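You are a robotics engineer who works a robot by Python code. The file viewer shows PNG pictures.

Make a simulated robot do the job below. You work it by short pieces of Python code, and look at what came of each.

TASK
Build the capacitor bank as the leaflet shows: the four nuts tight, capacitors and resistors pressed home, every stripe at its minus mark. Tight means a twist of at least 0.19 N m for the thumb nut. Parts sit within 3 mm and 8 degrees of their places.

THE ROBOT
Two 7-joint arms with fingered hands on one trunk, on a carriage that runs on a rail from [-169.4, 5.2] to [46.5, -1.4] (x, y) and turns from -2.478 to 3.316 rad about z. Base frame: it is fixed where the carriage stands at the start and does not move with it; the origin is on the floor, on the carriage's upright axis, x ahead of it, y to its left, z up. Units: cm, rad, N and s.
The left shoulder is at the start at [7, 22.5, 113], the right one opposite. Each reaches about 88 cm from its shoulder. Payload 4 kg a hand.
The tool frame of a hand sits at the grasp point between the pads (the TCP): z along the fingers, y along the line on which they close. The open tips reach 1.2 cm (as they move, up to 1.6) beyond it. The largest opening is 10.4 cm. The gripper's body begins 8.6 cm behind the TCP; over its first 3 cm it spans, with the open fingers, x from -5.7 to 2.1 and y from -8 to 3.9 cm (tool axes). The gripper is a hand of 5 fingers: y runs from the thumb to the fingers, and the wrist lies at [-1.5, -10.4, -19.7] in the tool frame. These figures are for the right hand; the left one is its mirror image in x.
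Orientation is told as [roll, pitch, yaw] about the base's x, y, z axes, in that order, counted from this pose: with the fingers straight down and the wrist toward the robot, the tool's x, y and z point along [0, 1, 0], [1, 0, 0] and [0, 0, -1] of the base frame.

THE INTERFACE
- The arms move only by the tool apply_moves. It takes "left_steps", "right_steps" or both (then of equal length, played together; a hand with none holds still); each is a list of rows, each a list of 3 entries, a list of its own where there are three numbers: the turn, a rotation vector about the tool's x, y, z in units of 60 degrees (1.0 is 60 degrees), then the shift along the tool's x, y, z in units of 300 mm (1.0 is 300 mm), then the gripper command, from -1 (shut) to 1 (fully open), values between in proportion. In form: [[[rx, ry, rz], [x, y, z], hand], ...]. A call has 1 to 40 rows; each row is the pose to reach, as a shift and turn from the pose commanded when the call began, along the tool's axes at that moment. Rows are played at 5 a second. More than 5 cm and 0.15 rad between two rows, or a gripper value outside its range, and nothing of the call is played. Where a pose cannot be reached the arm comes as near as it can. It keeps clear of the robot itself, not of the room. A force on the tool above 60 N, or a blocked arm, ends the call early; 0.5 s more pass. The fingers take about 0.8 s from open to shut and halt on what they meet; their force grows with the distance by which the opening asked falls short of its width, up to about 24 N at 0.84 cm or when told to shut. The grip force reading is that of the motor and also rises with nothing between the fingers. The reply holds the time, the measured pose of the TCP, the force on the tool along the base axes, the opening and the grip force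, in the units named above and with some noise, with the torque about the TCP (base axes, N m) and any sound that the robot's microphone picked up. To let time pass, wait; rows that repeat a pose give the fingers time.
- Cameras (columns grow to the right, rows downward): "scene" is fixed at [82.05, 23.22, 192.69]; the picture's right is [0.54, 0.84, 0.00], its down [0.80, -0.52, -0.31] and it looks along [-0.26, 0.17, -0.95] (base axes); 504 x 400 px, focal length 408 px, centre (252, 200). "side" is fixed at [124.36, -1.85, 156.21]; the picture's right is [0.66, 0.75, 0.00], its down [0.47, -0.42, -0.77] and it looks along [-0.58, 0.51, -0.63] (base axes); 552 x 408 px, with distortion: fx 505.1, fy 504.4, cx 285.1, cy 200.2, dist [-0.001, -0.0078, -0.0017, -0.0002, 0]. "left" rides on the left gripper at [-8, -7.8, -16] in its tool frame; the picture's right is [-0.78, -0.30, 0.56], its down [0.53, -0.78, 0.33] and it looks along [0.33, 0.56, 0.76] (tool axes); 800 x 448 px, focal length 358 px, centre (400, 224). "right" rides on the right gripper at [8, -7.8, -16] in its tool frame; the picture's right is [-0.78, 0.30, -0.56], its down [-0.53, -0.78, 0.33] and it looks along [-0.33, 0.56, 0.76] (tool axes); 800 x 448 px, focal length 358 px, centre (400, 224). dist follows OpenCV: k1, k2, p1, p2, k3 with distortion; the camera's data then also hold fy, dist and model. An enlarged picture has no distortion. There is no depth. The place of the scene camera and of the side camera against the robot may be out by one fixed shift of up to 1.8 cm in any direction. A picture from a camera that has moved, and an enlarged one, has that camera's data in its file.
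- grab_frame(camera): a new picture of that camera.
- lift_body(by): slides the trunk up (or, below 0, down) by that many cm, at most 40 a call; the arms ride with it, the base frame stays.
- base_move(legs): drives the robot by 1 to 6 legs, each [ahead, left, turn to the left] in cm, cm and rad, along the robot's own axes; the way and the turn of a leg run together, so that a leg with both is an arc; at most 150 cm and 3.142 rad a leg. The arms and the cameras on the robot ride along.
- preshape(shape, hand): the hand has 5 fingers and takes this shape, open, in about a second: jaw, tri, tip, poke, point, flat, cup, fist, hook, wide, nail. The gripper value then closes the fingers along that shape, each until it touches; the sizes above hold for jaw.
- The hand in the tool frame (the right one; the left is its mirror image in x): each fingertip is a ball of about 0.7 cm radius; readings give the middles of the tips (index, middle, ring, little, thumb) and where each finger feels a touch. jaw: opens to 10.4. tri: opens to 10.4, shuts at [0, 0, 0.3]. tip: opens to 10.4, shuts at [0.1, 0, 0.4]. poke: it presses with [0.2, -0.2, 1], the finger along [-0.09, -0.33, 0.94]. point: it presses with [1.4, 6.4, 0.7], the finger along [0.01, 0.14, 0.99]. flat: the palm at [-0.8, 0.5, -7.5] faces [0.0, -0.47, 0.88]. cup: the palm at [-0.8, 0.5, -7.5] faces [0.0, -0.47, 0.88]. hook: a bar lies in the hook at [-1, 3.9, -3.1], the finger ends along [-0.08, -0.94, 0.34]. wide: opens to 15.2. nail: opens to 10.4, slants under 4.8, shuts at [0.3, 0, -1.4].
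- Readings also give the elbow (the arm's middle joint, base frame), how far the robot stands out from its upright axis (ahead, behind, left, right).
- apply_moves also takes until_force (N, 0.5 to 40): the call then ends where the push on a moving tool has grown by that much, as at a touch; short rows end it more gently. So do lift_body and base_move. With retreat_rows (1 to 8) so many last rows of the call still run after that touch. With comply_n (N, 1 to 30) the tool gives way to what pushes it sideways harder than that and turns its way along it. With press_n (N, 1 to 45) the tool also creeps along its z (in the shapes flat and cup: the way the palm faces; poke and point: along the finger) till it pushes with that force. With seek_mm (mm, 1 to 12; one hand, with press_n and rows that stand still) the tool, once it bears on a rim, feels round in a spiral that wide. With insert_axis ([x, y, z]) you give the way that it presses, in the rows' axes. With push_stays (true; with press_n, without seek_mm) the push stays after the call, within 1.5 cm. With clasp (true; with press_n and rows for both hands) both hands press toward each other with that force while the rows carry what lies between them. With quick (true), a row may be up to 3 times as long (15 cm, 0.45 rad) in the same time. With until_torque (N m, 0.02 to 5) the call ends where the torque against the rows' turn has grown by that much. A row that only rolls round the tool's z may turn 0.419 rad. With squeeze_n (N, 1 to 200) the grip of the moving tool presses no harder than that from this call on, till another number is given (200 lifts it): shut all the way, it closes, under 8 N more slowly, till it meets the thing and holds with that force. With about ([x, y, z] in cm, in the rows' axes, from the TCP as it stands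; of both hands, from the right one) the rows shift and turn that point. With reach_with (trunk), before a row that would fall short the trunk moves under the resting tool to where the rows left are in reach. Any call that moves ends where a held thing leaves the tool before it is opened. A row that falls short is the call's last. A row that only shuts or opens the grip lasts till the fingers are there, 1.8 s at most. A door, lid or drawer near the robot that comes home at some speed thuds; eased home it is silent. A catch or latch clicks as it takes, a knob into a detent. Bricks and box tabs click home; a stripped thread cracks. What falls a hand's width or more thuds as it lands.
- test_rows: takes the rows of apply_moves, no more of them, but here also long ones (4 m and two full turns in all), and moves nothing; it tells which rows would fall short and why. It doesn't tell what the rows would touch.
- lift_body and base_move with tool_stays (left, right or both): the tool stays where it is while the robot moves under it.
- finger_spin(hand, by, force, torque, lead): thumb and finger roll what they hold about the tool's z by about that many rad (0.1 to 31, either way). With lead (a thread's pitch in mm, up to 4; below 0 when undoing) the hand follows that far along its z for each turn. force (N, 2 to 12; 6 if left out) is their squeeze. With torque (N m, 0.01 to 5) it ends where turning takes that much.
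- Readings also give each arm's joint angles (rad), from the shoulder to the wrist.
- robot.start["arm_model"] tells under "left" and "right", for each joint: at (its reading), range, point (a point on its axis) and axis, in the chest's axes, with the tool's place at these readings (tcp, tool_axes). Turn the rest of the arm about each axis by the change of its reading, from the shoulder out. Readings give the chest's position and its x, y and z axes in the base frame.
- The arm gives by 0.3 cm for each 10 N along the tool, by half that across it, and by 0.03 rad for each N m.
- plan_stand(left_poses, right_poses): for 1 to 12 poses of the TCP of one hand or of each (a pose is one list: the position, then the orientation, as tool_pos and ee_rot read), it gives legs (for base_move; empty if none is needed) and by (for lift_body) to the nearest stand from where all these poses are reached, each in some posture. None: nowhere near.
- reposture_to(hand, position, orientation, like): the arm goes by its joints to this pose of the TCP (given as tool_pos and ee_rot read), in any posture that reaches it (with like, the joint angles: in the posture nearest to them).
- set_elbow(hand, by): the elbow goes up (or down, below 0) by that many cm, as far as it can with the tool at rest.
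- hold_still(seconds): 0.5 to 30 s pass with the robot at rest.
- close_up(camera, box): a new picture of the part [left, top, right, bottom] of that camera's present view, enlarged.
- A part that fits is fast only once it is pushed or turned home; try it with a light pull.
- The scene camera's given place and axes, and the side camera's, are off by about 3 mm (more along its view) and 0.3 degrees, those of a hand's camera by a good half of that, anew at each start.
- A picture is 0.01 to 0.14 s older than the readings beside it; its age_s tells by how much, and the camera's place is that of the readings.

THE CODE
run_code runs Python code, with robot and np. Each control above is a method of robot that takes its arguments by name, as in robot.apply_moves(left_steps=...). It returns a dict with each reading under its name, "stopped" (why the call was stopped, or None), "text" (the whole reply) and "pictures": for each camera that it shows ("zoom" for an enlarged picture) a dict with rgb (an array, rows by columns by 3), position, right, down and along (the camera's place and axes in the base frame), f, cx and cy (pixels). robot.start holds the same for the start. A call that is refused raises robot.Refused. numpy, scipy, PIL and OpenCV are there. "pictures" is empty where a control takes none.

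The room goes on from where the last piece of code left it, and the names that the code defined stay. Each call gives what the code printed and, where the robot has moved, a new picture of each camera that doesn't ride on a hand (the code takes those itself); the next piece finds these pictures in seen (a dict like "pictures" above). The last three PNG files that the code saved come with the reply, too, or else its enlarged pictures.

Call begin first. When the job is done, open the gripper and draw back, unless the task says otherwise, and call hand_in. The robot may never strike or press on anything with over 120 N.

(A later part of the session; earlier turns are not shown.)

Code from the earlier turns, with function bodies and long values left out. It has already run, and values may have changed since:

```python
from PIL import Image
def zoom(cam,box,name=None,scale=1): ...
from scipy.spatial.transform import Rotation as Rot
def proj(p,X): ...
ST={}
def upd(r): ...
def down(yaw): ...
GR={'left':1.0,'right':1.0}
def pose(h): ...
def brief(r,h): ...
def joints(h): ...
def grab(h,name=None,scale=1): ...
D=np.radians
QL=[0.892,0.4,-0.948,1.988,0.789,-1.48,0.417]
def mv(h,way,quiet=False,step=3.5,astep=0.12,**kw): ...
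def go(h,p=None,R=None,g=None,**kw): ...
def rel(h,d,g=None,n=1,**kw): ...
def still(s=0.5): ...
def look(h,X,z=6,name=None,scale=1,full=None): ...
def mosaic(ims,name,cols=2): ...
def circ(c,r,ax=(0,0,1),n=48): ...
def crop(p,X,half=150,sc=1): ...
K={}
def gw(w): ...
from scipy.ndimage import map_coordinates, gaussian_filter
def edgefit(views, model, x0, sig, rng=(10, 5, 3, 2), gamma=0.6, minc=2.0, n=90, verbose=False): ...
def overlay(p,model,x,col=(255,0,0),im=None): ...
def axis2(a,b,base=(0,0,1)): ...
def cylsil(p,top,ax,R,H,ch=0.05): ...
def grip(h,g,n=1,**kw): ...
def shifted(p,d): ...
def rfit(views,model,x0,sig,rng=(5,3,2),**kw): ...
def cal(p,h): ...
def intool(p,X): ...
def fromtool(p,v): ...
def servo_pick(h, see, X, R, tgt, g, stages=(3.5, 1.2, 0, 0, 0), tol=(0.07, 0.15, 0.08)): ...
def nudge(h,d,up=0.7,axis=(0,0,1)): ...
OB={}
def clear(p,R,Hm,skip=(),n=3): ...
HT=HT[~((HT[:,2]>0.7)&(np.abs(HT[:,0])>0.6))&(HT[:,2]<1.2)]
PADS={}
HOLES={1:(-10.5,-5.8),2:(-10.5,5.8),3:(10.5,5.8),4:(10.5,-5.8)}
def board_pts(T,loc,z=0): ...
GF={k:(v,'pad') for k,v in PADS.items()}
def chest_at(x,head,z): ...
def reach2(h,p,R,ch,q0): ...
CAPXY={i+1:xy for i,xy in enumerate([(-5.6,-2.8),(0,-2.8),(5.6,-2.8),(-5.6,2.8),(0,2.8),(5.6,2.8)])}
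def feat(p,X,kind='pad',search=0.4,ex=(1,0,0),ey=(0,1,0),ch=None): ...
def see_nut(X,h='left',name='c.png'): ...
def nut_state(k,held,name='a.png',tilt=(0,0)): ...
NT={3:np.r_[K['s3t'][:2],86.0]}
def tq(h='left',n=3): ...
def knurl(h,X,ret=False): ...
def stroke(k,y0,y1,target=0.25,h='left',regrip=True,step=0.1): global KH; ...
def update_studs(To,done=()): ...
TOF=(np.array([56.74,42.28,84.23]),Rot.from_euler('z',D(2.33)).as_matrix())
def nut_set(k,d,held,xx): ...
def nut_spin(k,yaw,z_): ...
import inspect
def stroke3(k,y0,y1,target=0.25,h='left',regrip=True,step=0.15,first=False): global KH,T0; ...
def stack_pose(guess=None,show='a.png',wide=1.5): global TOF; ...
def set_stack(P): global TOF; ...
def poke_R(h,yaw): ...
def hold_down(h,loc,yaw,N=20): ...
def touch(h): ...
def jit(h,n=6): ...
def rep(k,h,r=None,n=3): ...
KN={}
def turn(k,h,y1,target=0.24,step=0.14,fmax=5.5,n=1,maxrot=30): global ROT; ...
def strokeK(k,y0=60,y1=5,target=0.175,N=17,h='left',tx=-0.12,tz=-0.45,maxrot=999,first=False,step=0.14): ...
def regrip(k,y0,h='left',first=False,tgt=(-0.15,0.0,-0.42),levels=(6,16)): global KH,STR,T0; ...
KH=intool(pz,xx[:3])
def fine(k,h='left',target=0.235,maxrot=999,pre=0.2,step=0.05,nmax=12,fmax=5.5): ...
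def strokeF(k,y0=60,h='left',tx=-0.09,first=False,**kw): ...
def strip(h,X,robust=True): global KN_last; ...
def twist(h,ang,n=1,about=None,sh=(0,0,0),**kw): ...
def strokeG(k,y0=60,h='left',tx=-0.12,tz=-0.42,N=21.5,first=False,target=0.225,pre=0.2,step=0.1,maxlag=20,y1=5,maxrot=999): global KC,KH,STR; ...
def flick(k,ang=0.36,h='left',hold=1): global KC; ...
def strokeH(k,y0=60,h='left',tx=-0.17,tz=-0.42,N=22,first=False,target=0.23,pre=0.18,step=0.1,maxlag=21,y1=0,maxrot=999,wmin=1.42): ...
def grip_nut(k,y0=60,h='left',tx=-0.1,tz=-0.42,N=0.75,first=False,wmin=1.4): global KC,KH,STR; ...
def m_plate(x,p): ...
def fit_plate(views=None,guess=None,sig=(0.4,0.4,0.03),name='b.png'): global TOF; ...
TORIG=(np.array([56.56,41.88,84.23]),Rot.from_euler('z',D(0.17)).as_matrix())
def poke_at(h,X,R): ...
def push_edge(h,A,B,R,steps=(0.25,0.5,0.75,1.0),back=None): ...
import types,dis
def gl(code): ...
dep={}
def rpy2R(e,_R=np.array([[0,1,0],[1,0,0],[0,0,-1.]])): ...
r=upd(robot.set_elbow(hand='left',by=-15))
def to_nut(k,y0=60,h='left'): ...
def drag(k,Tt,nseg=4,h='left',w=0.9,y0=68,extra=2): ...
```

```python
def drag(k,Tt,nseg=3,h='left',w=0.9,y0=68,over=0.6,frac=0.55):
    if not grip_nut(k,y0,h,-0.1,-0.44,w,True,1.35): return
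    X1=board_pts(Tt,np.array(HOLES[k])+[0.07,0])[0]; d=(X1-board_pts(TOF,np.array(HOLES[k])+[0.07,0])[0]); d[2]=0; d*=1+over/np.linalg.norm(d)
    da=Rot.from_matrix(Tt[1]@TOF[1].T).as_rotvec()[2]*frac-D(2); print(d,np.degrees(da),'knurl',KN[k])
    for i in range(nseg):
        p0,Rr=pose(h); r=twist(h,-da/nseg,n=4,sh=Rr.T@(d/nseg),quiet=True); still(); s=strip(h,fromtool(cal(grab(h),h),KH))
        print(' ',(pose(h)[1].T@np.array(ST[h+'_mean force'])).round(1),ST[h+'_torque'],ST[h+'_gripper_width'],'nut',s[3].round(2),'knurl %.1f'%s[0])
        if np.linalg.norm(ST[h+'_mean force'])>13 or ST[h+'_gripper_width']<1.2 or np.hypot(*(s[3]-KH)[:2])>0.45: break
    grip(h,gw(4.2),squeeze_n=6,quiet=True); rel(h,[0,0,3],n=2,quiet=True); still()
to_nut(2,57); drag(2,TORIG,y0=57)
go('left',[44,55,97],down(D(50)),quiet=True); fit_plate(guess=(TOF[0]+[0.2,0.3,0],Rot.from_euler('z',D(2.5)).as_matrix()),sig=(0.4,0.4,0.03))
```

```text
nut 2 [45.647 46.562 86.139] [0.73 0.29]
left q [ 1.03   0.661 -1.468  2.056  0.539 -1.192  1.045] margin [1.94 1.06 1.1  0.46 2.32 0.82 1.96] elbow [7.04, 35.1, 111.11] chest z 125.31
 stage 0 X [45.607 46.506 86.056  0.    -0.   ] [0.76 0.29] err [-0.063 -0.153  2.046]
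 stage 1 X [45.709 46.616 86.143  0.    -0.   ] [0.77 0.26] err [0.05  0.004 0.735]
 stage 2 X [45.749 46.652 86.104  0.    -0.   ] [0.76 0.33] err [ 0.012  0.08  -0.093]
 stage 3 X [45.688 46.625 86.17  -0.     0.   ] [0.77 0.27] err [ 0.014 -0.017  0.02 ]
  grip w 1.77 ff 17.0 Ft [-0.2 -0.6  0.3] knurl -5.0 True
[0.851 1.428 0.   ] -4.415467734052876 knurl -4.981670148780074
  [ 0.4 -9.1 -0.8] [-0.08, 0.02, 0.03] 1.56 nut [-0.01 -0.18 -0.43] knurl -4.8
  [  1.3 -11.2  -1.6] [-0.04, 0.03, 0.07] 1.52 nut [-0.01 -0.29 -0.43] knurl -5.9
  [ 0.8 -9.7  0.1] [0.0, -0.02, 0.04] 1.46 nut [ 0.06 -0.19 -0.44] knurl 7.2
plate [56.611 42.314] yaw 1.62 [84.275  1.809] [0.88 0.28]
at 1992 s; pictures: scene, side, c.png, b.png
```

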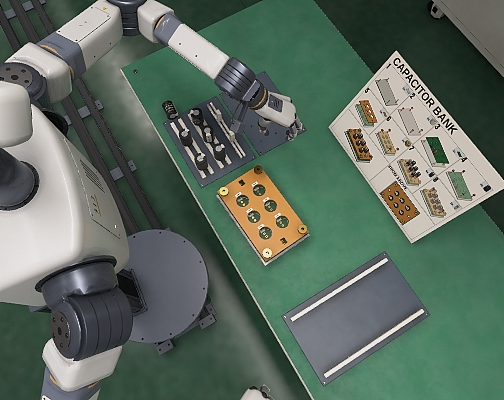

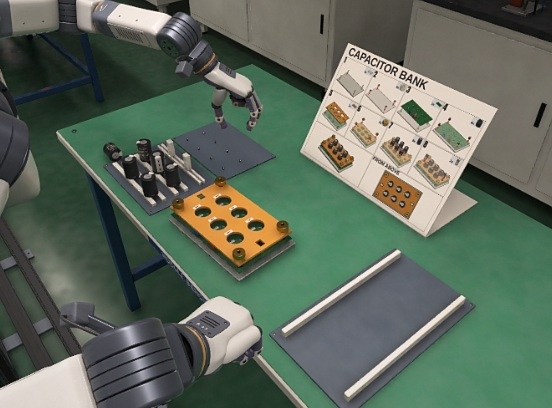

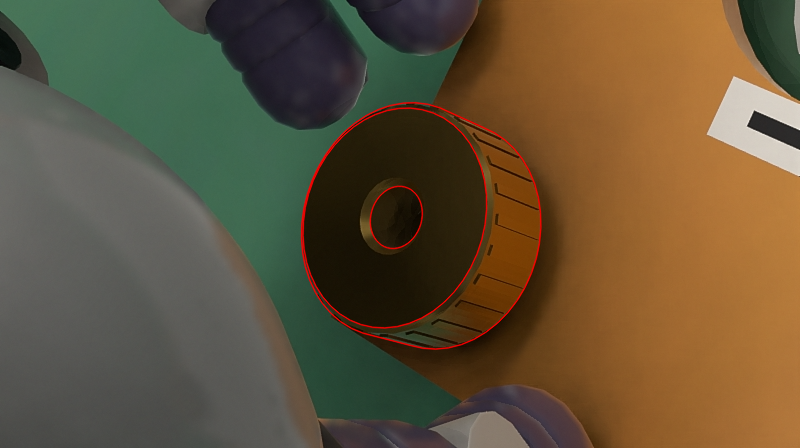

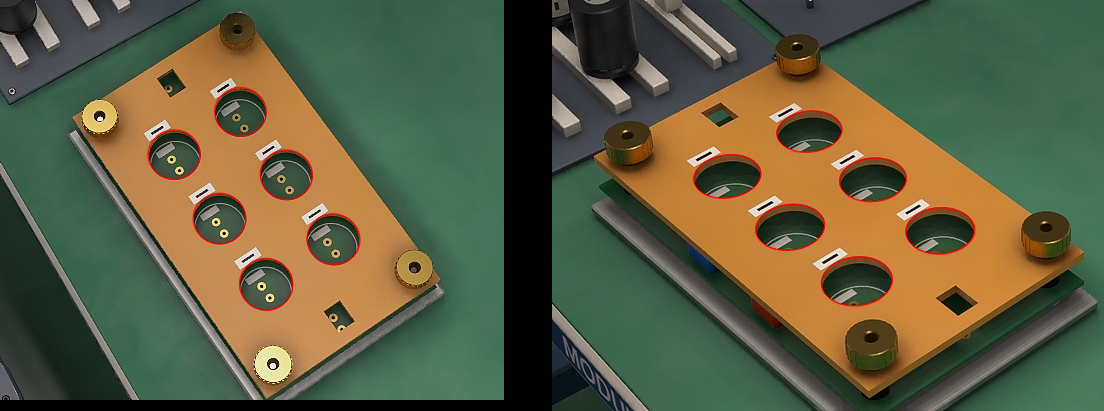

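```python
to_nut(4,70); drag(4,TORIG,y0=70,nseg=2,frac=0.9)
go('left',[56,56,98],down(D(45)),quiet=True); fit_plate(guess=(TOF[0]+[-0.05,-0.3,0],Rot.from_euler('z',D(0.3)).as_matrix()),sig=(0.3,0.3,0.02))
```

```text
nut 4 [67.376 36.784 86.147] [0.69 0.36]
left q [ 1.037 -0.089 -1.607  1.696  0.394 -1.628  1.518] margin [1.93 0.31 0.96 0.82 2.47 0.38 1.48] elbow [31.77, 36.62, 108.35] chest z 125.57
 stage 0 X [67.353 36.863 86.218  0.    -0.   ] [0.75 0.29] err [ 0.12  -0.089  2.087]
 stage 1 X [67.438 36.662 86.105  0.    -0.   ] [0.77 0.3 ] err [-0.033  0.044  0.672]
 stage 2 X [67.478 36.822 86.117  0.    -0.   ] [0.83 0.3 ] err [ 0.01  -0.051 -0.01 ]
  grip w 1.58 ff 22.9 Ft [-0.2 -3.   0.1] knurl -5.2 True
[-0.352 -1.282  0.   ] -3.302855661651262 knurl -5.193905577659532
  [-0.2  7.3  0.5] [0.08, -0.03, 0.01] 1.61 nut [-0.12  0.21 -0.46] knurl -5.6
  [-0.9  9.4  0.1] [0.09, -0.04, 0.01] 1.59 nut [-0.14  0.24 -0.45] knurl -6.8
plate [56.569 42.092] yaw 0.43 [84.279  1.809] [0.89 0.28]
at 2013 s; pictures: scene, side, c.png, b.png
```

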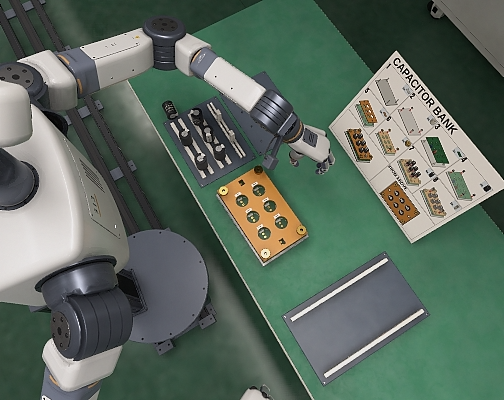

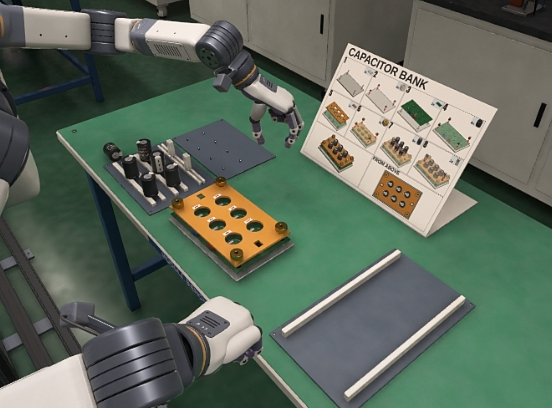

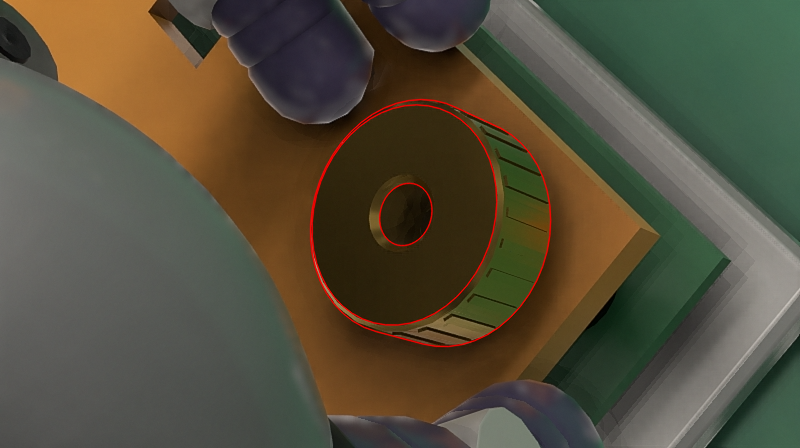

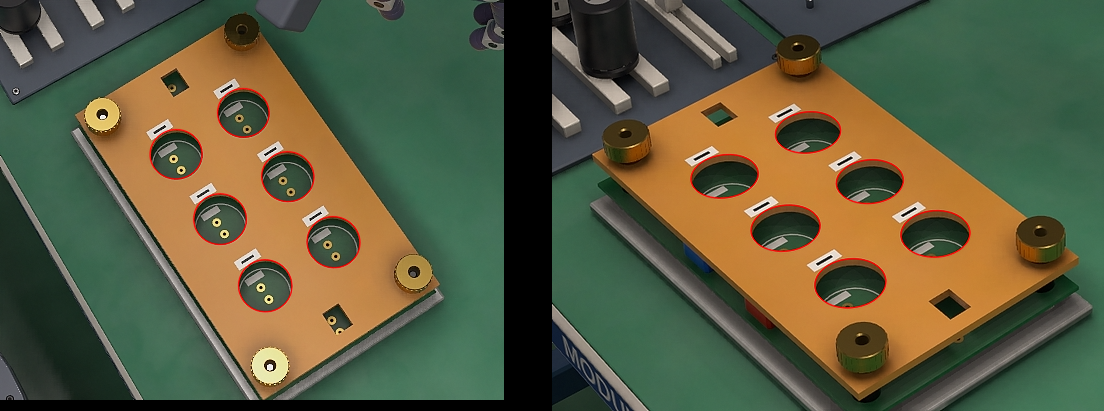

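```python
KREL={1:-9.1,2:-9.7,3:-0.2,4:-7.0}
sc=look('scene',[26,40,85],z=4.2); sd=look('side',[26,40,84],z=4.5)
mosaic([sc['rgb'],sd['rgb']],'a.png'); im=Image.open('a.png'); im.resize((im.width*3//2,im.height*3//2),Image.LANCZOS).save('a.png')
l1=zoom('side',[305,130,385,200]); l2=zoom('side',[365,150,455,225]); mosaic([l1['rgb'],l2['rgb']],'b.png'); im=Image.open('b.png'); im.resize((im.width*3//2,im.height*3//2),Image.LANCZOS).save('b.png')
```

```text
at 2013 s; pictures: a.png, b.png
```

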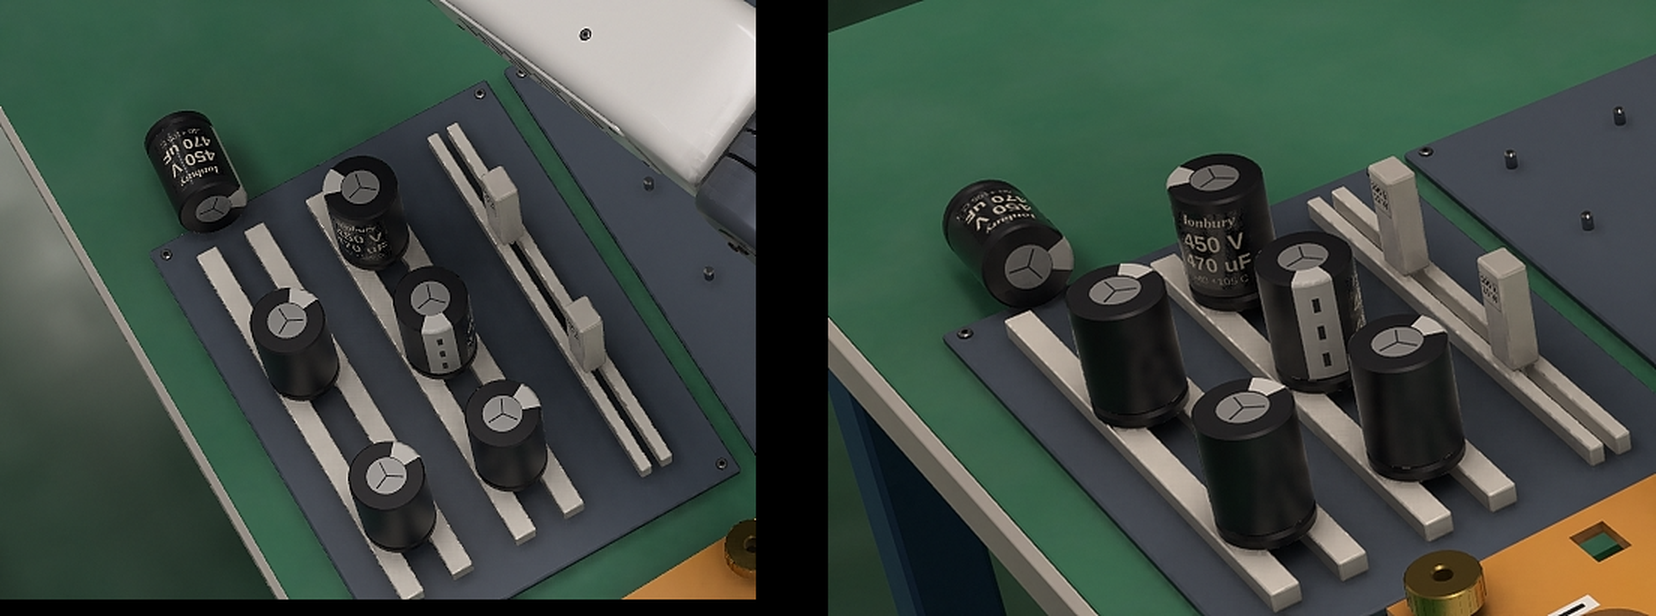

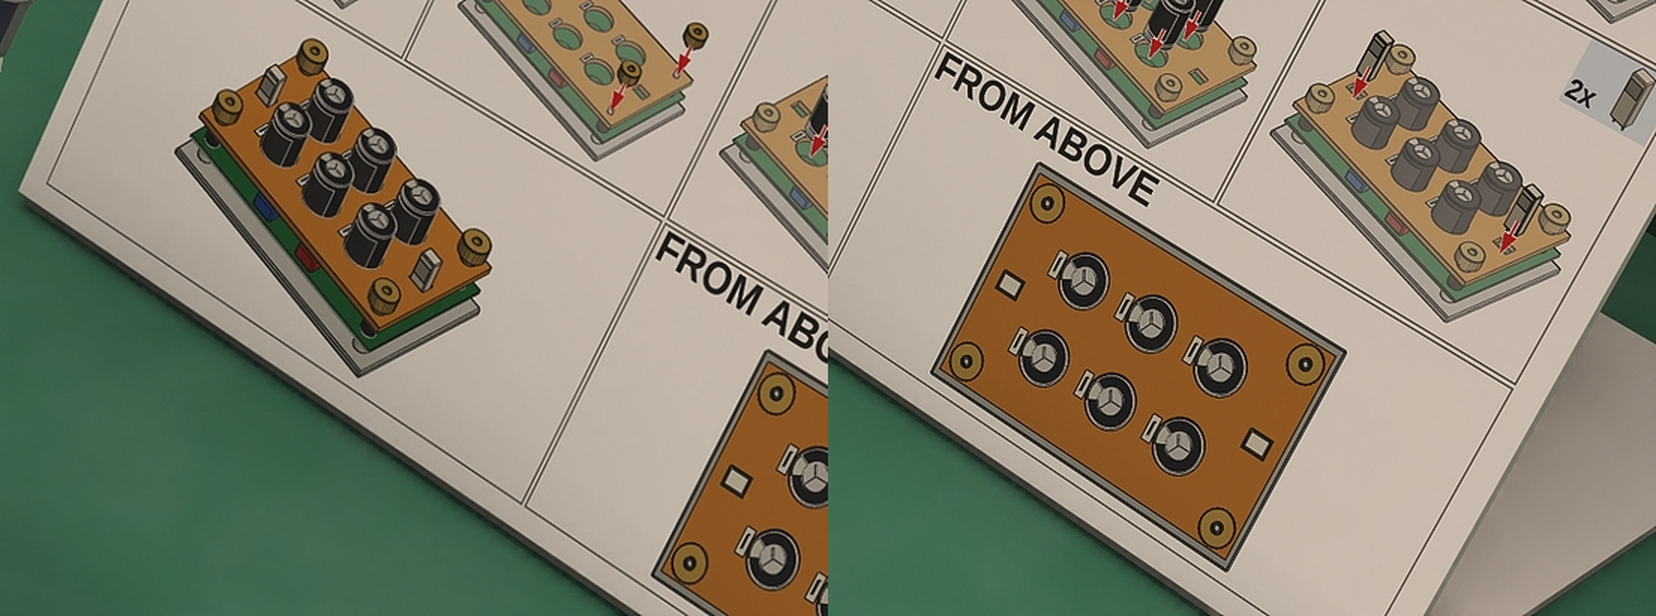

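```python
CR,CH,CD=1.72,5.0,0.9
def m_cap(x,p):
    ax=axis2(x[3],x[4]); return [cylsil(p,x[:3],ax,x[5],x[6],0.14),proj(p,circ(x[:3],x[7],ax))]
def wedge(p,top,ax=np.array([0,0,1.]),ref=np.array([1.,0,0]),ret=False):
    u=ref-ax*(ref@ax); u/=np.linalg.norm(u); v=np.cross(ax,u); a=np.radians(np.arange(0,360,0.5)); rs=np.linspace(1.08,1.45,6)
    P=top+rs[:,None,None]*(np.cos(a)[None,:,None]*u+np.sin(a)[None,:,None]*v); uv=proj(p,P)-0.5
    g=map_coordinates(np.asarray(p['rgb']).min(2).astype(float),[uv[...,1],uv[...,0]],order=1).mean(0)
    from scipy.ndimage import uniform_filter1d
    sm=uniform_filter1d(g,60,mode='wrap'); j=sm.argmax(); gg=np.roll(g,360-j); hi=np.median(gg[340:380]); th=(hi+np.median(np.r_[gg[290:305],gg[415:430]]))/2
    l=360
    while l>1 and gg[l]>th: l-=1
    r=360
    while r<718 and gg[r]>th: r+=1
    la=l+(th-gg[l])/(gg[l+1]-gg[l]+1e-9); ra=r-(th-gg[r])/(gg[r-1]-gg[r]+1e-9)
    c=((la+ra)/2-360+j)*0.5%360
    return (c,(ra-la)*0.5,hi) if not ret else (c,(ra-la)*0.5,g)
CAP={}; ims=[]
for k in ('cA','cB','cC','cD','cE'):
    X=K[k]-[0,0,2.3]; vs=[crop(look(c,X),X,150,2) for c in('side','scene')]
    xs,q=rfit(vs,m_cap,np.r_[K[k],0,0,CR,CH,CD],[0.12,0.12,0.1,0.005,0.005,0.05,0.1,0.05],N=50)
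    w=[wedge(v,xs[:3]) for v in vs]; print(k,xs,q,np.round(w,1).tolist()); CAP[k]=(xs[:3],w[1][0]); ims+=[overlay(v,m_cap,xs) for v in vs]
mosaic(ims[:8],'a.png',4); im=Image.open('a.png'); im.resize((im.width*2//3,im.height*2//3),Image.LANCZOS).save('a.png')
```

```text
cA [34.69  35.671 86.487  0.001 -0.002  1.736  5.011  0.902] [0.57 0.53] [[116.4, 48.6, 170.6], [114.4, 48.3, 170.2]]
cB [25.559 35.756 86.507  0.001  0.002  1.742  4.995  0.899] [0.56 0.47] [[123.6, 48.4, 159.6], [121.3, 48.1, 158.5]]
cC [34.878 41.629 86.485  0.003 -0.     1.745  4.984  0.894] [0.58 0.48] [[95.8, 48.5, 159.3], [93.7, 48.2, 157.4]]
cD [28.115 41.828 86.495  0.    -0.003  1.751  4.978  0.884] [0.57 0.48] [[339.7, 50.2, 156.6], [341.3, 49.3, 154.8]]
cE [21.348 42.042 86.497 -0.    -0.002  1.741  4.975  0.886] [0.6  0.46] [[225.1, 47.6, 141.4], [226.3, 49.6, 137.2]]
at 2013 s; pictures: a.png
```

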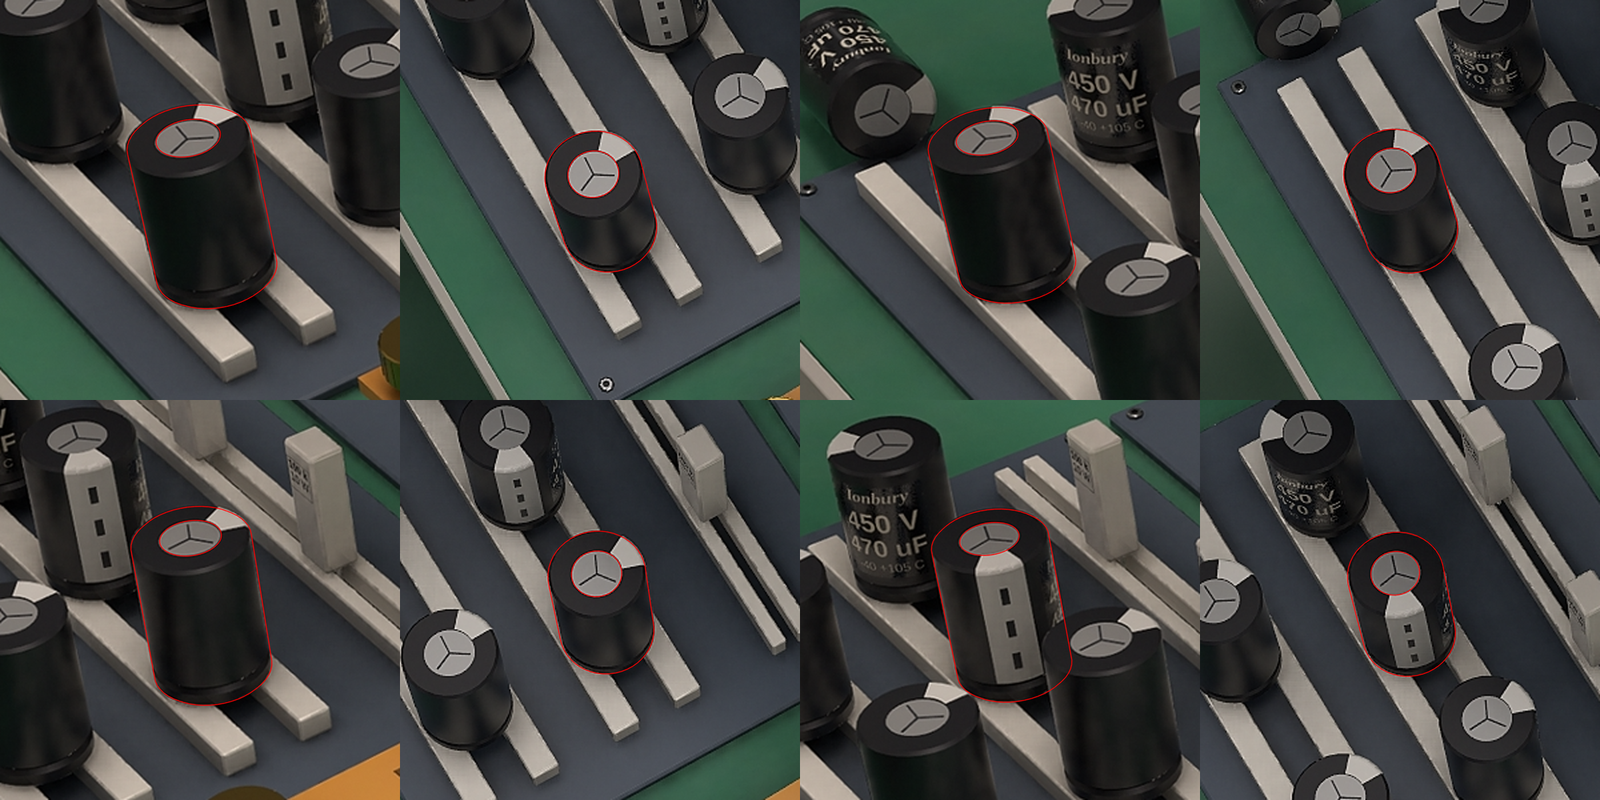

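```python
CR,CH,CD=1.745,5.0,0.895
for k,w in zip(('cA','cB','cC','cD','cE'),(115.4,122.4,94.8,340.5,225.7)): CAP[k]=(np.r_[CAP[k][0][:2],86.5],w); OB[k]=('cyl',CAP[k][0][:2],1.76,86.55)
ys=(-60,-40,-20,0,20,45,70,90,110,130)
print(ys)
for head in (82,95):
  ch=chest_at(44,head,125); print('head',head)
  for k in CAP: print(k,[reach2('left',CAP[k][0]+[0,0,zz],down(D(y)),ch,QL) for y in ys for zz in (0,)],[reach2('left',CAP[k][0]+[0,0,8],down(D(y)),ch,QL) for y in (-20,45,90)])
  for i in (1,3,4,6): print(i,[reach2('left',board_pts(TOF,CAPXY[i])[0]+[0,0,3],down(D(y)),ch,QL) for y in ys])
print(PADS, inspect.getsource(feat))
```

```text
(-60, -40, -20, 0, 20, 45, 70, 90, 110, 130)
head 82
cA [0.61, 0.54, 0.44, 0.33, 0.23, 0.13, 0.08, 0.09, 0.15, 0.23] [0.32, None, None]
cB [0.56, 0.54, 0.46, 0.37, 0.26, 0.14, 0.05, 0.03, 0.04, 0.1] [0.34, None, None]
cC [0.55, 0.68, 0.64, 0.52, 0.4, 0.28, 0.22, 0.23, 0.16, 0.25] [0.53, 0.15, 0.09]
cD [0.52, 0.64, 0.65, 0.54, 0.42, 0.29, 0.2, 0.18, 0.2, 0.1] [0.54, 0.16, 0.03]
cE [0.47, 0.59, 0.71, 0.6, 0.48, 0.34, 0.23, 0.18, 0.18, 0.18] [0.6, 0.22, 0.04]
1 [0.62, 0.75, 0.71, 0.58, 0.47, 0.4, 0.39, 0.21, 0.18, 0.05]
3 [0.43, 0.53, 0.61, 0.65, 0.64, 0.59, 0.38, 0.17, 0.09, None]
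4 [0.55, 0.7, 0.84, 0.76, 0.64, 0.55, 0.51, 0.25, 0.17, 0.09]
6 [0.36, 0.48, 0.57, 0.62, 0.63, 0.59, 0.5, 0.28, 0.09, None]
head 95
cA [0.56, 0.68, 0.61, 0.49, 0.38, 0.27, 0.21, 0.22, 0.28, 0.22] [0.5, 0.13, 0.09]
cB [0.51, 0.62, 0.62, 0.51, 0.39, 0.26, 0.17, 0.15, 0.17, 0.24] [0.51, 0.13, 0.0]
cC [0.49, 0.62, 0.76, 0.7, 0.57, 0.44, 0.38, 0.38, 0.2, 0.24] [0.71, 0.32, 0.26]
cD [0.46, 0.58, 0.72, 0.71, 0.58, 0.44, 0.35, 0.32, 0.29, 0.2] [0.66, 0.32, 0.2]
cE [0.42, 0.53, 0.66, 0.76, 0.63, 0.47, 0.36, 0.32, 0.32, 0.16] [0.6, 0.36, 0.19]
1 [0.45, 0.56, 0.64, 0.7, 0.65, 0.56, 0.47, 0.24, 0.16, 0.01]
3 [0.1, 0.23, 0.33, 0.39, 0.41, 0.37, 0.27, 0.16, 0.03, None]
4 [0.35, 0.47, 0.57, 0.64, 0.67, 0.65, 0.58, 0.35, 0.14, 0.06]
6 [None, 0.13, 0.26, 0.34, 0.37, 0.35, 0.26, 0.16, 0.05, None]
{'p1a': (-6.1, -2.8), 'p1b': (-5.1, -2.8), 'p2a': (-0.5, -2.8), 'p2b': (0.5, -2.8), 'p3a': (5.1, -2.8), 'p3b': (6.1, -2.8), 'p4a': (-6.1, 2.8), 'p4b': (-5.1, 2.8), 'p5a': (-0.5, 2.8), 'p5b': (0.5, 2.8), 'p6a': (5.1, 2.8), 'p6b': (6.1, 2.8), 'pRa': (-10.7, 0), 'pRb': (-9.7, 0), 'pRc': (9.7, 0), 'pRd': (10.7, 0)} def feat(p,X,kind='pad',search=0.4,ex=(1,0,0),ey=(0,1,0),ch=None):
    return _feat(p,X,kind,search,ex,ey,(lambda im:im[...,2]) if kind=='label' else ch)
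at 2013 s; pictures: none, as the robot has not moved
```

```python
def see_cap(X,h='left',name='c.png',tilt=(0,0),st=1e-4):
    pz=look(h,np.array(X)-[0,0,1.8],z=2.6)
    xx,q=rfit([pz],m_cap,np.r_[X,*tilt,CR,CH,CD],[0.15,0.15,0.08,st,st,1e-4,1e-4,1e-4],N=70)
    Image.fromarray(overlay(pz,m_cap,xx)).save(name); return xx,q,pz
CT_=np.array([-0.05,0.05,-0.8]); GO=gw(4.9)
def over_cap(k,yaw):
    p0,Rr=pose('left'); X=CAP[k][0]; R=down(D(yaw))
    print(clear(X-R@CT_,R,HT,('table',k),n=2))
    mv('left',[([*p0[:2],max(p0[2],93)],Rr,GO),([*X[:2],93],R,GO),([*X[:2],90],R,GO)],quiet=True); still(); joints('left')
    xx,q,pz=see_cap(X); w=wedge(pz,xx[:3]); print(xx[:3],q,w); return xx
over_cap('cA',-20)
```

```text
[(2.6, 'cC', [3.4, -1.3, -3.4]), (3.1, 'rails', [-0.2, -2.8, 1.1])]
left q [ 0.956  1.056 -1.379  2.121  1.635 -0.974 -0.901] margin [2.01 1.46 1.19 0.39 1.23 1.03 2.1 ] elbow [-3.52, 27.69, 114.94] chest z 125.51
[34.54  35.536 86.419] [0.8  0.39] (np.float64(113.45464790134304), np.float64(48.9374194452802), np.float64(117.10728144839518))
at 2017 s; pictures: scene, side, c.png
```

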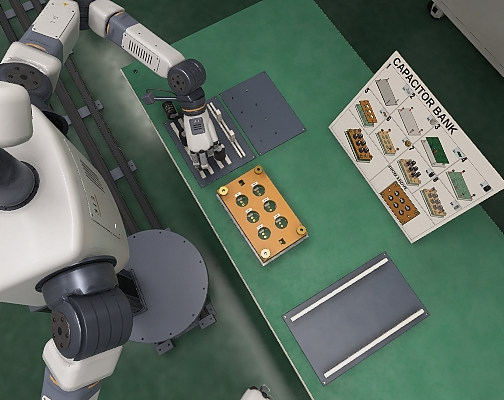

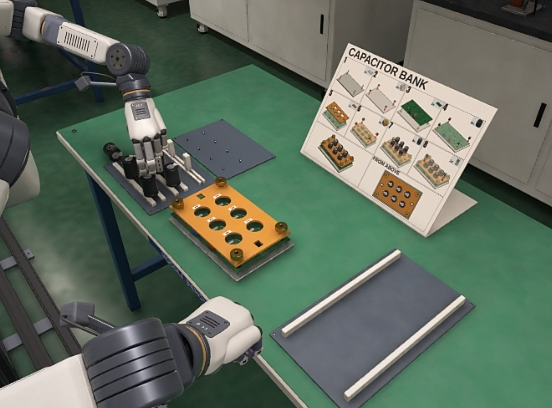

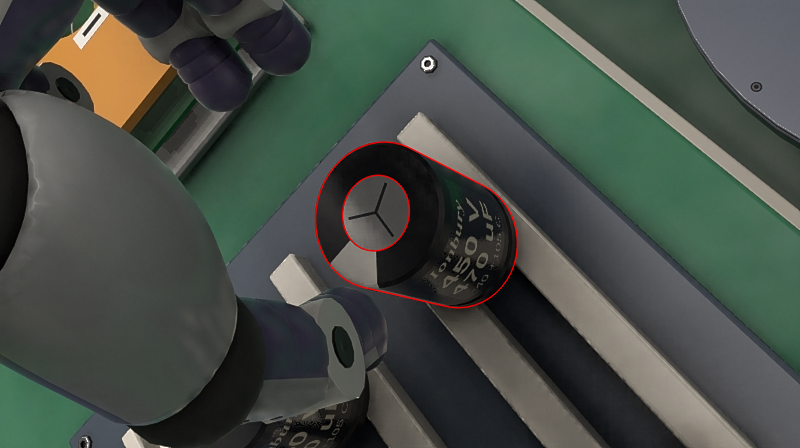

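```python
def pick_cap(k,yaw,N=10):
    R=down(D(yaw))
    xx,pz=servo_pick('left',see_cap,CAP[k][0],R,CT_,GO,stages=(2.6,0.8,0,0,0),tol=(0.07,0.1,0.12))
    grip('left',-1,squeeze_n=5); grip('left',-1,squeeze_n=N,n=2)
    r=rel('left',[0,0,2],n=4,quiet=True); brief(r,'left'); rel('left',[0,0,5.5],n=2,quiet=True); OB.pop(k,None); still()
    return held_cap()
def held_cap(held=None,name='a.png'):
    pf=cal(grab('left'),'left'); X=fromtool(pf,CT_ if held is None else held); c=X-[0,0,2.5]
    V=[look('left',c,z=2.6),crop(look('side',c),c,170,2)]
    X=fromtool(V[0],CT_ if held is None else held)
    xx,q=rfit(V,m_cap,np.r_[X,0,0,CR,CH,CD],[0.15,0.15,0.12,0.04,0.04,1e-4,1e-4,1e-4],N=100)
    w=[wedge(v,xx[:3],axis2(*xx[3:5])) for v in V]; hd=intool(V[0],xx[:3])
    print('held',hd,'tilt',xx[3:5],q,np.round(w,1).tolist()); mosaic([overlay(v,m_cap,xx) for v in V],name); return hd,xx,w[0][0]
hd,xx,wa=pick_cap('cA',-20)
```

```text
stage 0 X [34.513 35.544 86.367  0.    -0.   ] [0.76 0.3 ] err [-0.247 -0.298  2.68 ]
 stage 1 X [34.448 35.551 86.441  0.    -0.   ] [0.71 0.25] err [-0.092  0.012  0.798]
 stage 2 X [34.549 35.62  86.418  0.     0.   ] [0.69 0.26] err [ 0.06   0.08  -0.001]
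t=2021.3 left p=[34.18, 35.57, 85.49] rpy=[0.0, 0.005, -0.347] F=[-0.2, -0.1, -0.5] T=[0.0, 0.02, -0.01] w=2.99 ff=3.9 | left_touch: [[-0.66, 1.7, 0.44], [0.6, 1.68, 0.44], -, -, [0.15, -1.75, 0.38]] / left joints allow a turn about the tool's z of: [3.491, -2.967]
t=2022.2 left p=[34.19, 35.56, 85.48] rpy=[0.0, 0.005, -0.347] F=[-0.6, -0.7, 0.2] T=[-0.02, 0.01, 0.01] w=2.79 ff=9.3 | left_touch: [[-0.57, 1.7, 0.48], [0.82, 1.74, 0.4], -, -, [0.12, -1.71, 0.33]] / left joints allow a turn about the tool's z of: [3.491, -2.967]
t=2023.4 left p=[34.32, 35.72, 87.59] rpy=[0.0, 0.005, -0.346] F=[-0.8, 0.0, -0.7] T=[0.04, 0.01, 0.02] w=2.78 ff=10.3 | left_touch: [[-0.62, 1.62, 0.35], [0.83, 1.66, 0.44], -, -, [0.01, -1.72, 0.29]] / left joints allow a turn about the tool's z of: [3.491, -2.269]
held [ 0.074  0.039 -0.854] tilt [0.002 0.008] [0.51 0.36] [[112.6, 48.4, 96.0], [14.9, 56.6, 147.4]]
at 2025 s; pictures: scene, side, c.png, a.png
```

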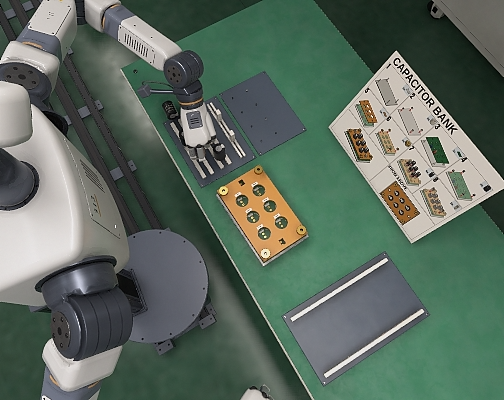

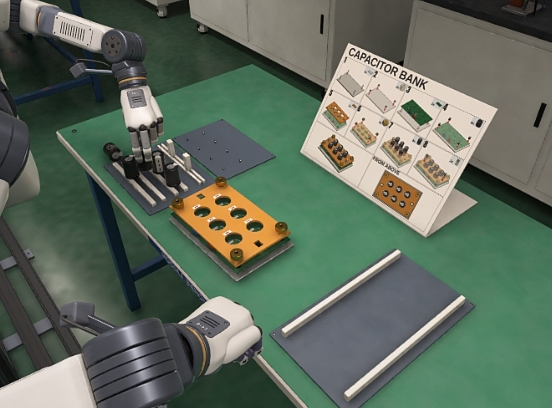

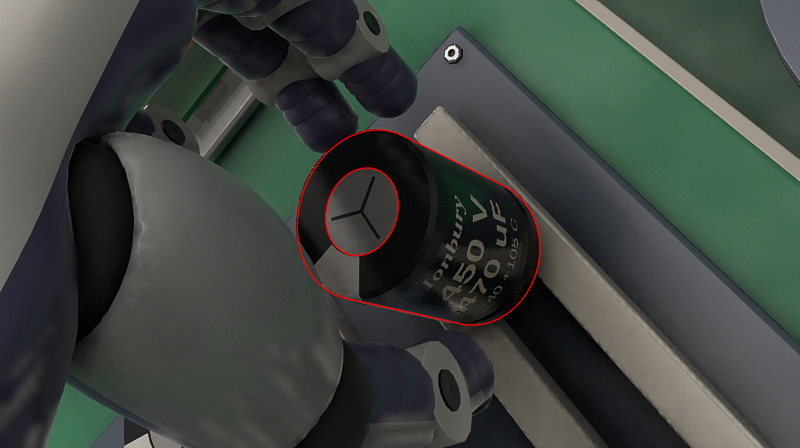

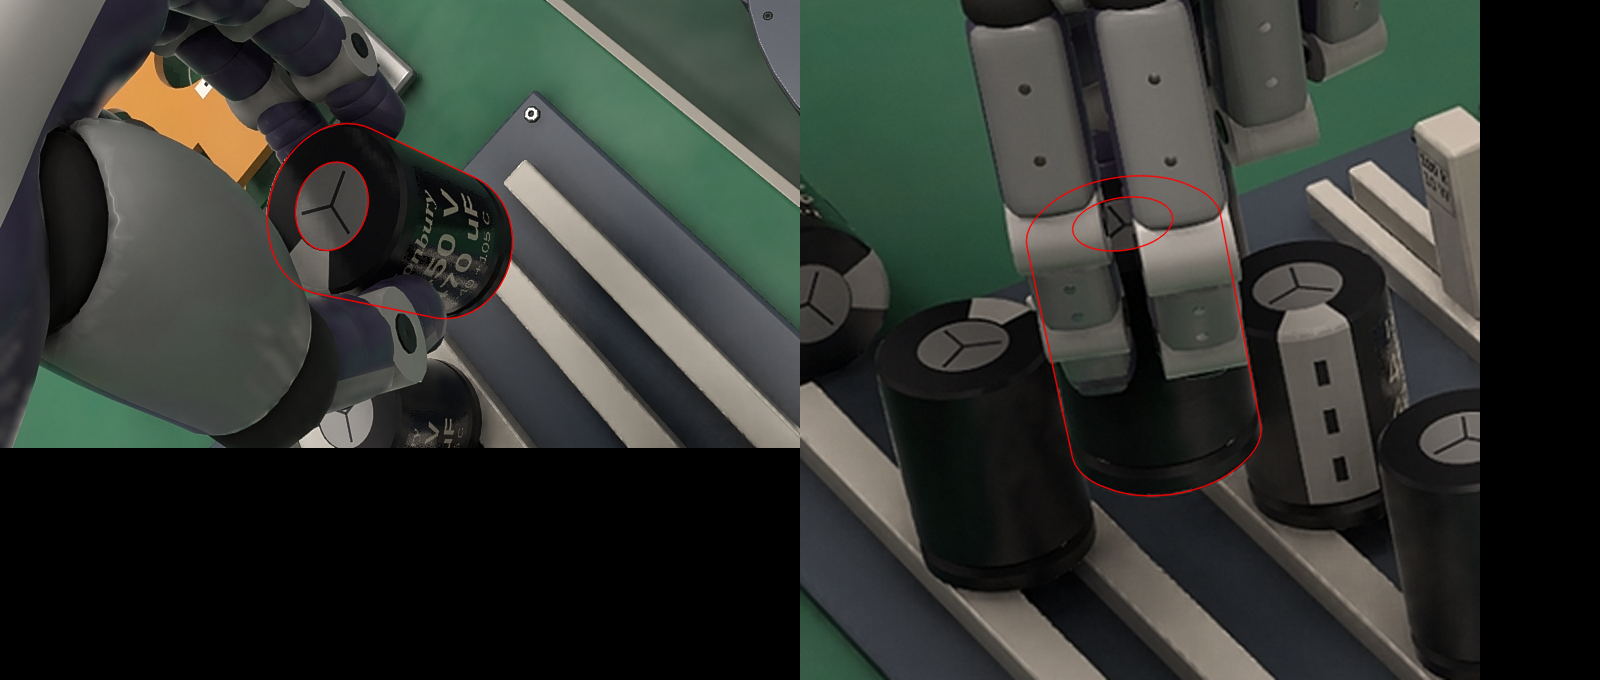

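```python
print(GF[:3] if isinstance(GF,list) else list(GF.items())[:3])
vs=[look('scene',board_pts(TOF,l)[0],z=7) for l in((-5,0),(0,0),(5,0))]
for v in vs:
    x,q=edgefit([v],m_plate,np.r_[TOF[0][:2],D(0.43),84.25,1.81],[0.1,0.1,0.01,1e-4,0.02],rng=(4,3,2)); Tv=(np.r_[x[:2],84.25],Rot.from_euler('z',x[2]).as_matrix())
    out=[]
    for kk,l in PADS.items():
        X=board_pts(Tv,l)[0]; X[2]=82.15; u=proj(v,X)
        if not(20<u[0]<484 and 20<u[1]<380): continue
        f=feat(v,X,'pad',0.25)
        if f is not None: out.append((kk,f))
    print(x,q,out[:2])
mosaic([v['rgb'] for v in vs],'a.png',3)
```

```text
[('p1a', ((-6.1, -2.8), 'pad')), ('p1b', ((-5.1, -2.8), 'pad')), ('p2a', ((-0.5, -2.8), 'pad'))]
[56.593 42.097  0.008 84.25   1.814] [0.61 0.3 ] [('p1a', (array([177.947, 229.818]), 0.9818601012229919, array([50.583, 39.243, 82.15 ]))), ('p1b', (array([191.31 , 249.434]), 0.985923707485199, array([51.58 , 39.254, 82.15 ])))]
[56.589 42.096  0.008 84.25   1.812] [0.76 0.33] [('p1a', (array([107.947, 131.861]), 0.9828434586524963, array([50.585, 39.242, 82.15 ]))), ('p1b', (array([121.311, 151.475]), 0.9816832542419434, array([51.582, 39.253, 82.15 ])))]
[56.581 42.094  0.008 84.25   1.812] [0.59 0.33] [('p1a', (array([37.946, 26.9  ]), 0.9867917895317078, array([50.586, 39.241, 82.15 ]))), ('p1b', (array([51.308, 46.518]), 0.9880639910697937, array([51.583, 39.252, 82.15 ])))]
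at 2025 s; pictures: a.png
```

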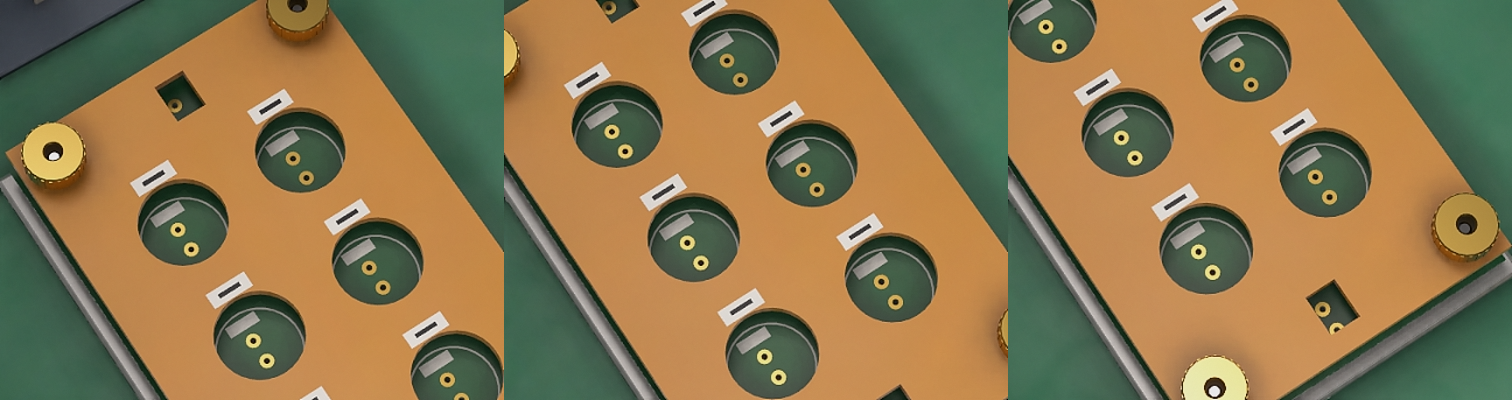

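```python
TOF=(np.array([56.585,42.095,84.25]),Rot.from_euler('z',D(0.45)).as_matrix()); DONE=[]
def yawT(): return Rot.from_matrix(TOF[1]).as_rotvec()[2]
def m_holes(idx):
    def m(x,p):
        T=(np.r_[x[0],x[1],84.25],TOF[1]); return [proj(p,circ(board_pts(T,CAPXY[i])[0],1.812,np.array([0,0,1.]))) for i in idx]
    return m
def inview(p,X,m=15):
    u=proj(p,X); H_,W_=p['rgb'].shape[:2]; return m<u[0]<W_-m and m<u[1]<H_-m
def cap_vs_hole(i,held,tilt=(0,0),name='b.png',off=(0.035,0)):
    Hc=board_pts(TOF,np.array(CAPXY[i])+off)[0]; pf=cal(grab('left'),'left'); X=fromtool(pf,held); c=(X+Hc)/2-[0,0,0.6]
    V=[look('left',c,z=2.2),crop(look('side',c,z=5),c,200,2)]; X=fromtool(V[0],held); V2=[];sh=[];ov=[]
    for p in V:
        idx=[j for j in range(1,7) if j not in DONE and inview(p,board_pts(TOF,CAPXY[j])[0])]; m=m_holes(idx)
        xs,q=rfit([p],m,TOF[0][:2].copy(),[0.12,0.12],N=40); sh.append(np.r_[TOF[0][:2]-xs,0]); V2.append(shifted(p,sh[-1])); ov.append(m); print(' holes',idx,xs,q)
    xx,q=rfit(V2,m_cap,np.r_[X+sh[0],*tilt,CR,CH,CD],[0.12,0.12,0.12,0.03,0.03,1e-4,1e-4,1e-4],N=100)
    ax=axis2(*xx[3:5]); bot=xx[:3]-ax*CH; held=intool(V[0],xx[:3]-sh[0]); w=[wedge(v,xx[:3],ax) for v in V2]
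    print(' cap top',xx[:3],'tilt',xx[3:5],q,'bottom-hole',bot-Hc,'held',held,'wedge',np.round(w,1).tolist())
    mosaic([overlay(p,m_cap,xx,im=overlay(p,m,TOF[0][:2],(255,255,0))) for p,m in zip(V2,ov)],name,2)
    return bot-Hc,held,xx,w
def cap_to(i,held,wa,h=1.8):
    p0,Rr=pose('left'); yaw=ST['left_ee_rot'][2]+D((180+np.degrees(yawT())-wa+180)%360-180); R=down(yaw); print('yaw',np.degrees(yaw))
    Hc=board_pts(TOF,CAPXY[i])[0]; p=Hc+[0,0,h+CH]-R@held; zt=max(p0[2],93.3)
    mv('left',[([*p0[:2],zt],Rr,-1),([*p[:2],zt],R,-1)],quiet=True,step=3,astep=0.1); still(); go('left',p,R,quiet=True); still(); joints('left')
    return cap_vs_hole(i,held)
d,hd,xx,w=cap_to(4,hd,wa)
```

```text
yaw 47.95545821429624
left q [ 0.908  0.51  -1.34   2.002  0.532 -1.246  0.84 ] margin [2.06 0.91 1.23 0.51 2.33 0.76 2.16] elbow [11.2, 35.12, 107.01] chest z 125.54
 holes [1, 2, 4, 5] [56.523 42.061] [0.79 0.42]
 holes [1, 2, 4, 5, 6] [56.53  42.115] [0.71 0.35]
 cap top [51.096 44.943 90.951] tilt [-0.009 -0.001] [0.64 0.35] bottom-hole [0.141 0.096 1.701] held [ 0.108  0.067 -0.766] wedge [[180.3, 48.8, 101.8], [181.4, 47.9, 91.3]]
at 2030 s; pictures: scene, side, b.png
```

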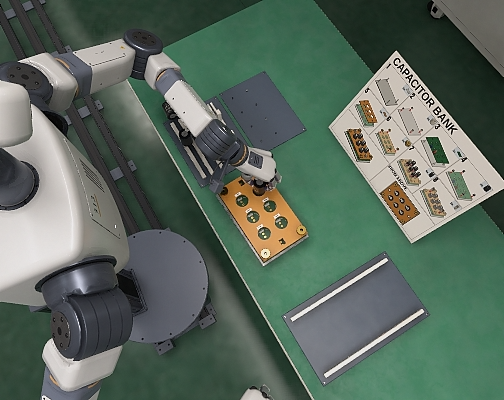

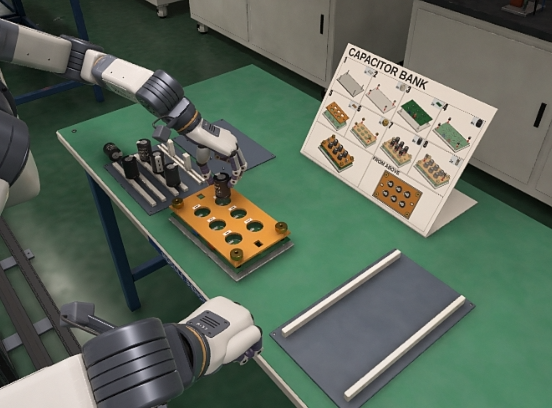

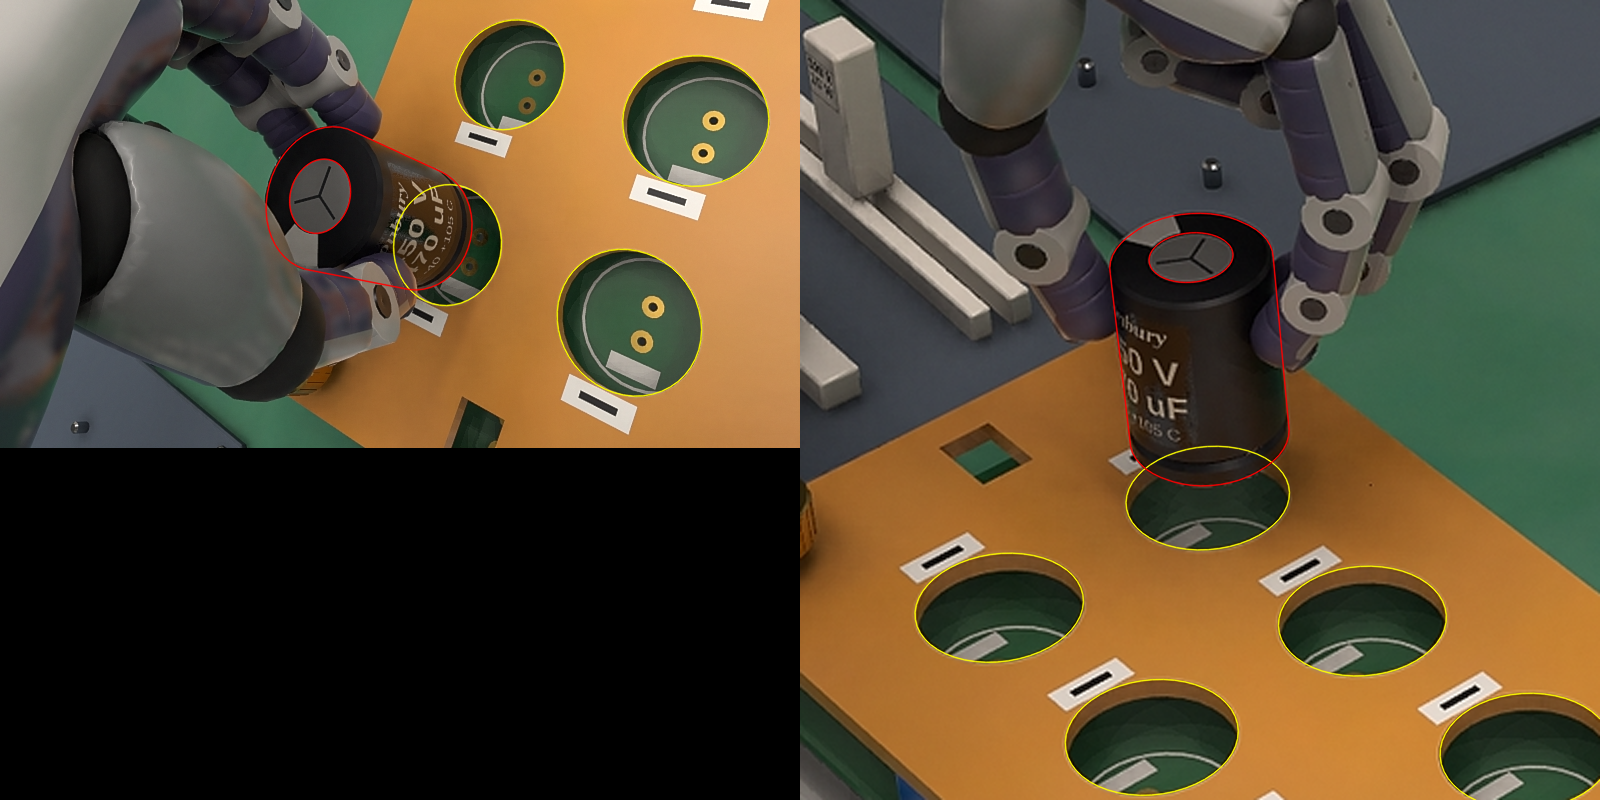

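```python
def cap_align(i,d,hd,xx,w,hz=0.5,tol=0.055,nmax=5):
    for it in range(nmax):
        if d[2]>hz+0.5: 
            rel('left',[-d[0]*0.9,-d[1]*0.9,0],quiet=True); rel('left',[0,0,hz-d[2]],n=2,quiet=True); still()
        elif np.hypot(*d[:2])<tol: break
        else: nudge('left',[-d[0]*0.8,-d[1]*0.8,hz-d[2]])
        d,hd,xx,w=cap_vs_hole(i,hd,xx[3:5])
    return d,hd,xx,w
d,hd,xx,w=cap_align(4,d,hd,xx,w)
```

```text
holes [1, 2, 4, 5] [56.679 41.954] [0.75 0.4 ]
 holes [1, 2, 4, 5, 6] [56.523 42.119] [0.72 0.33]
 cap top [50.921 44.914 89.787] tilt [-0.013  0.003] [0.63 0.35] bottom-hole [-0.012  0.05   0.538] held [ 0.101  0.06  -0.783] wedge [[180.3, 48.8, 100.1], [181.1, 47.6, 94.9]]
at 2032 s; pictures: scene, side, b.png
```

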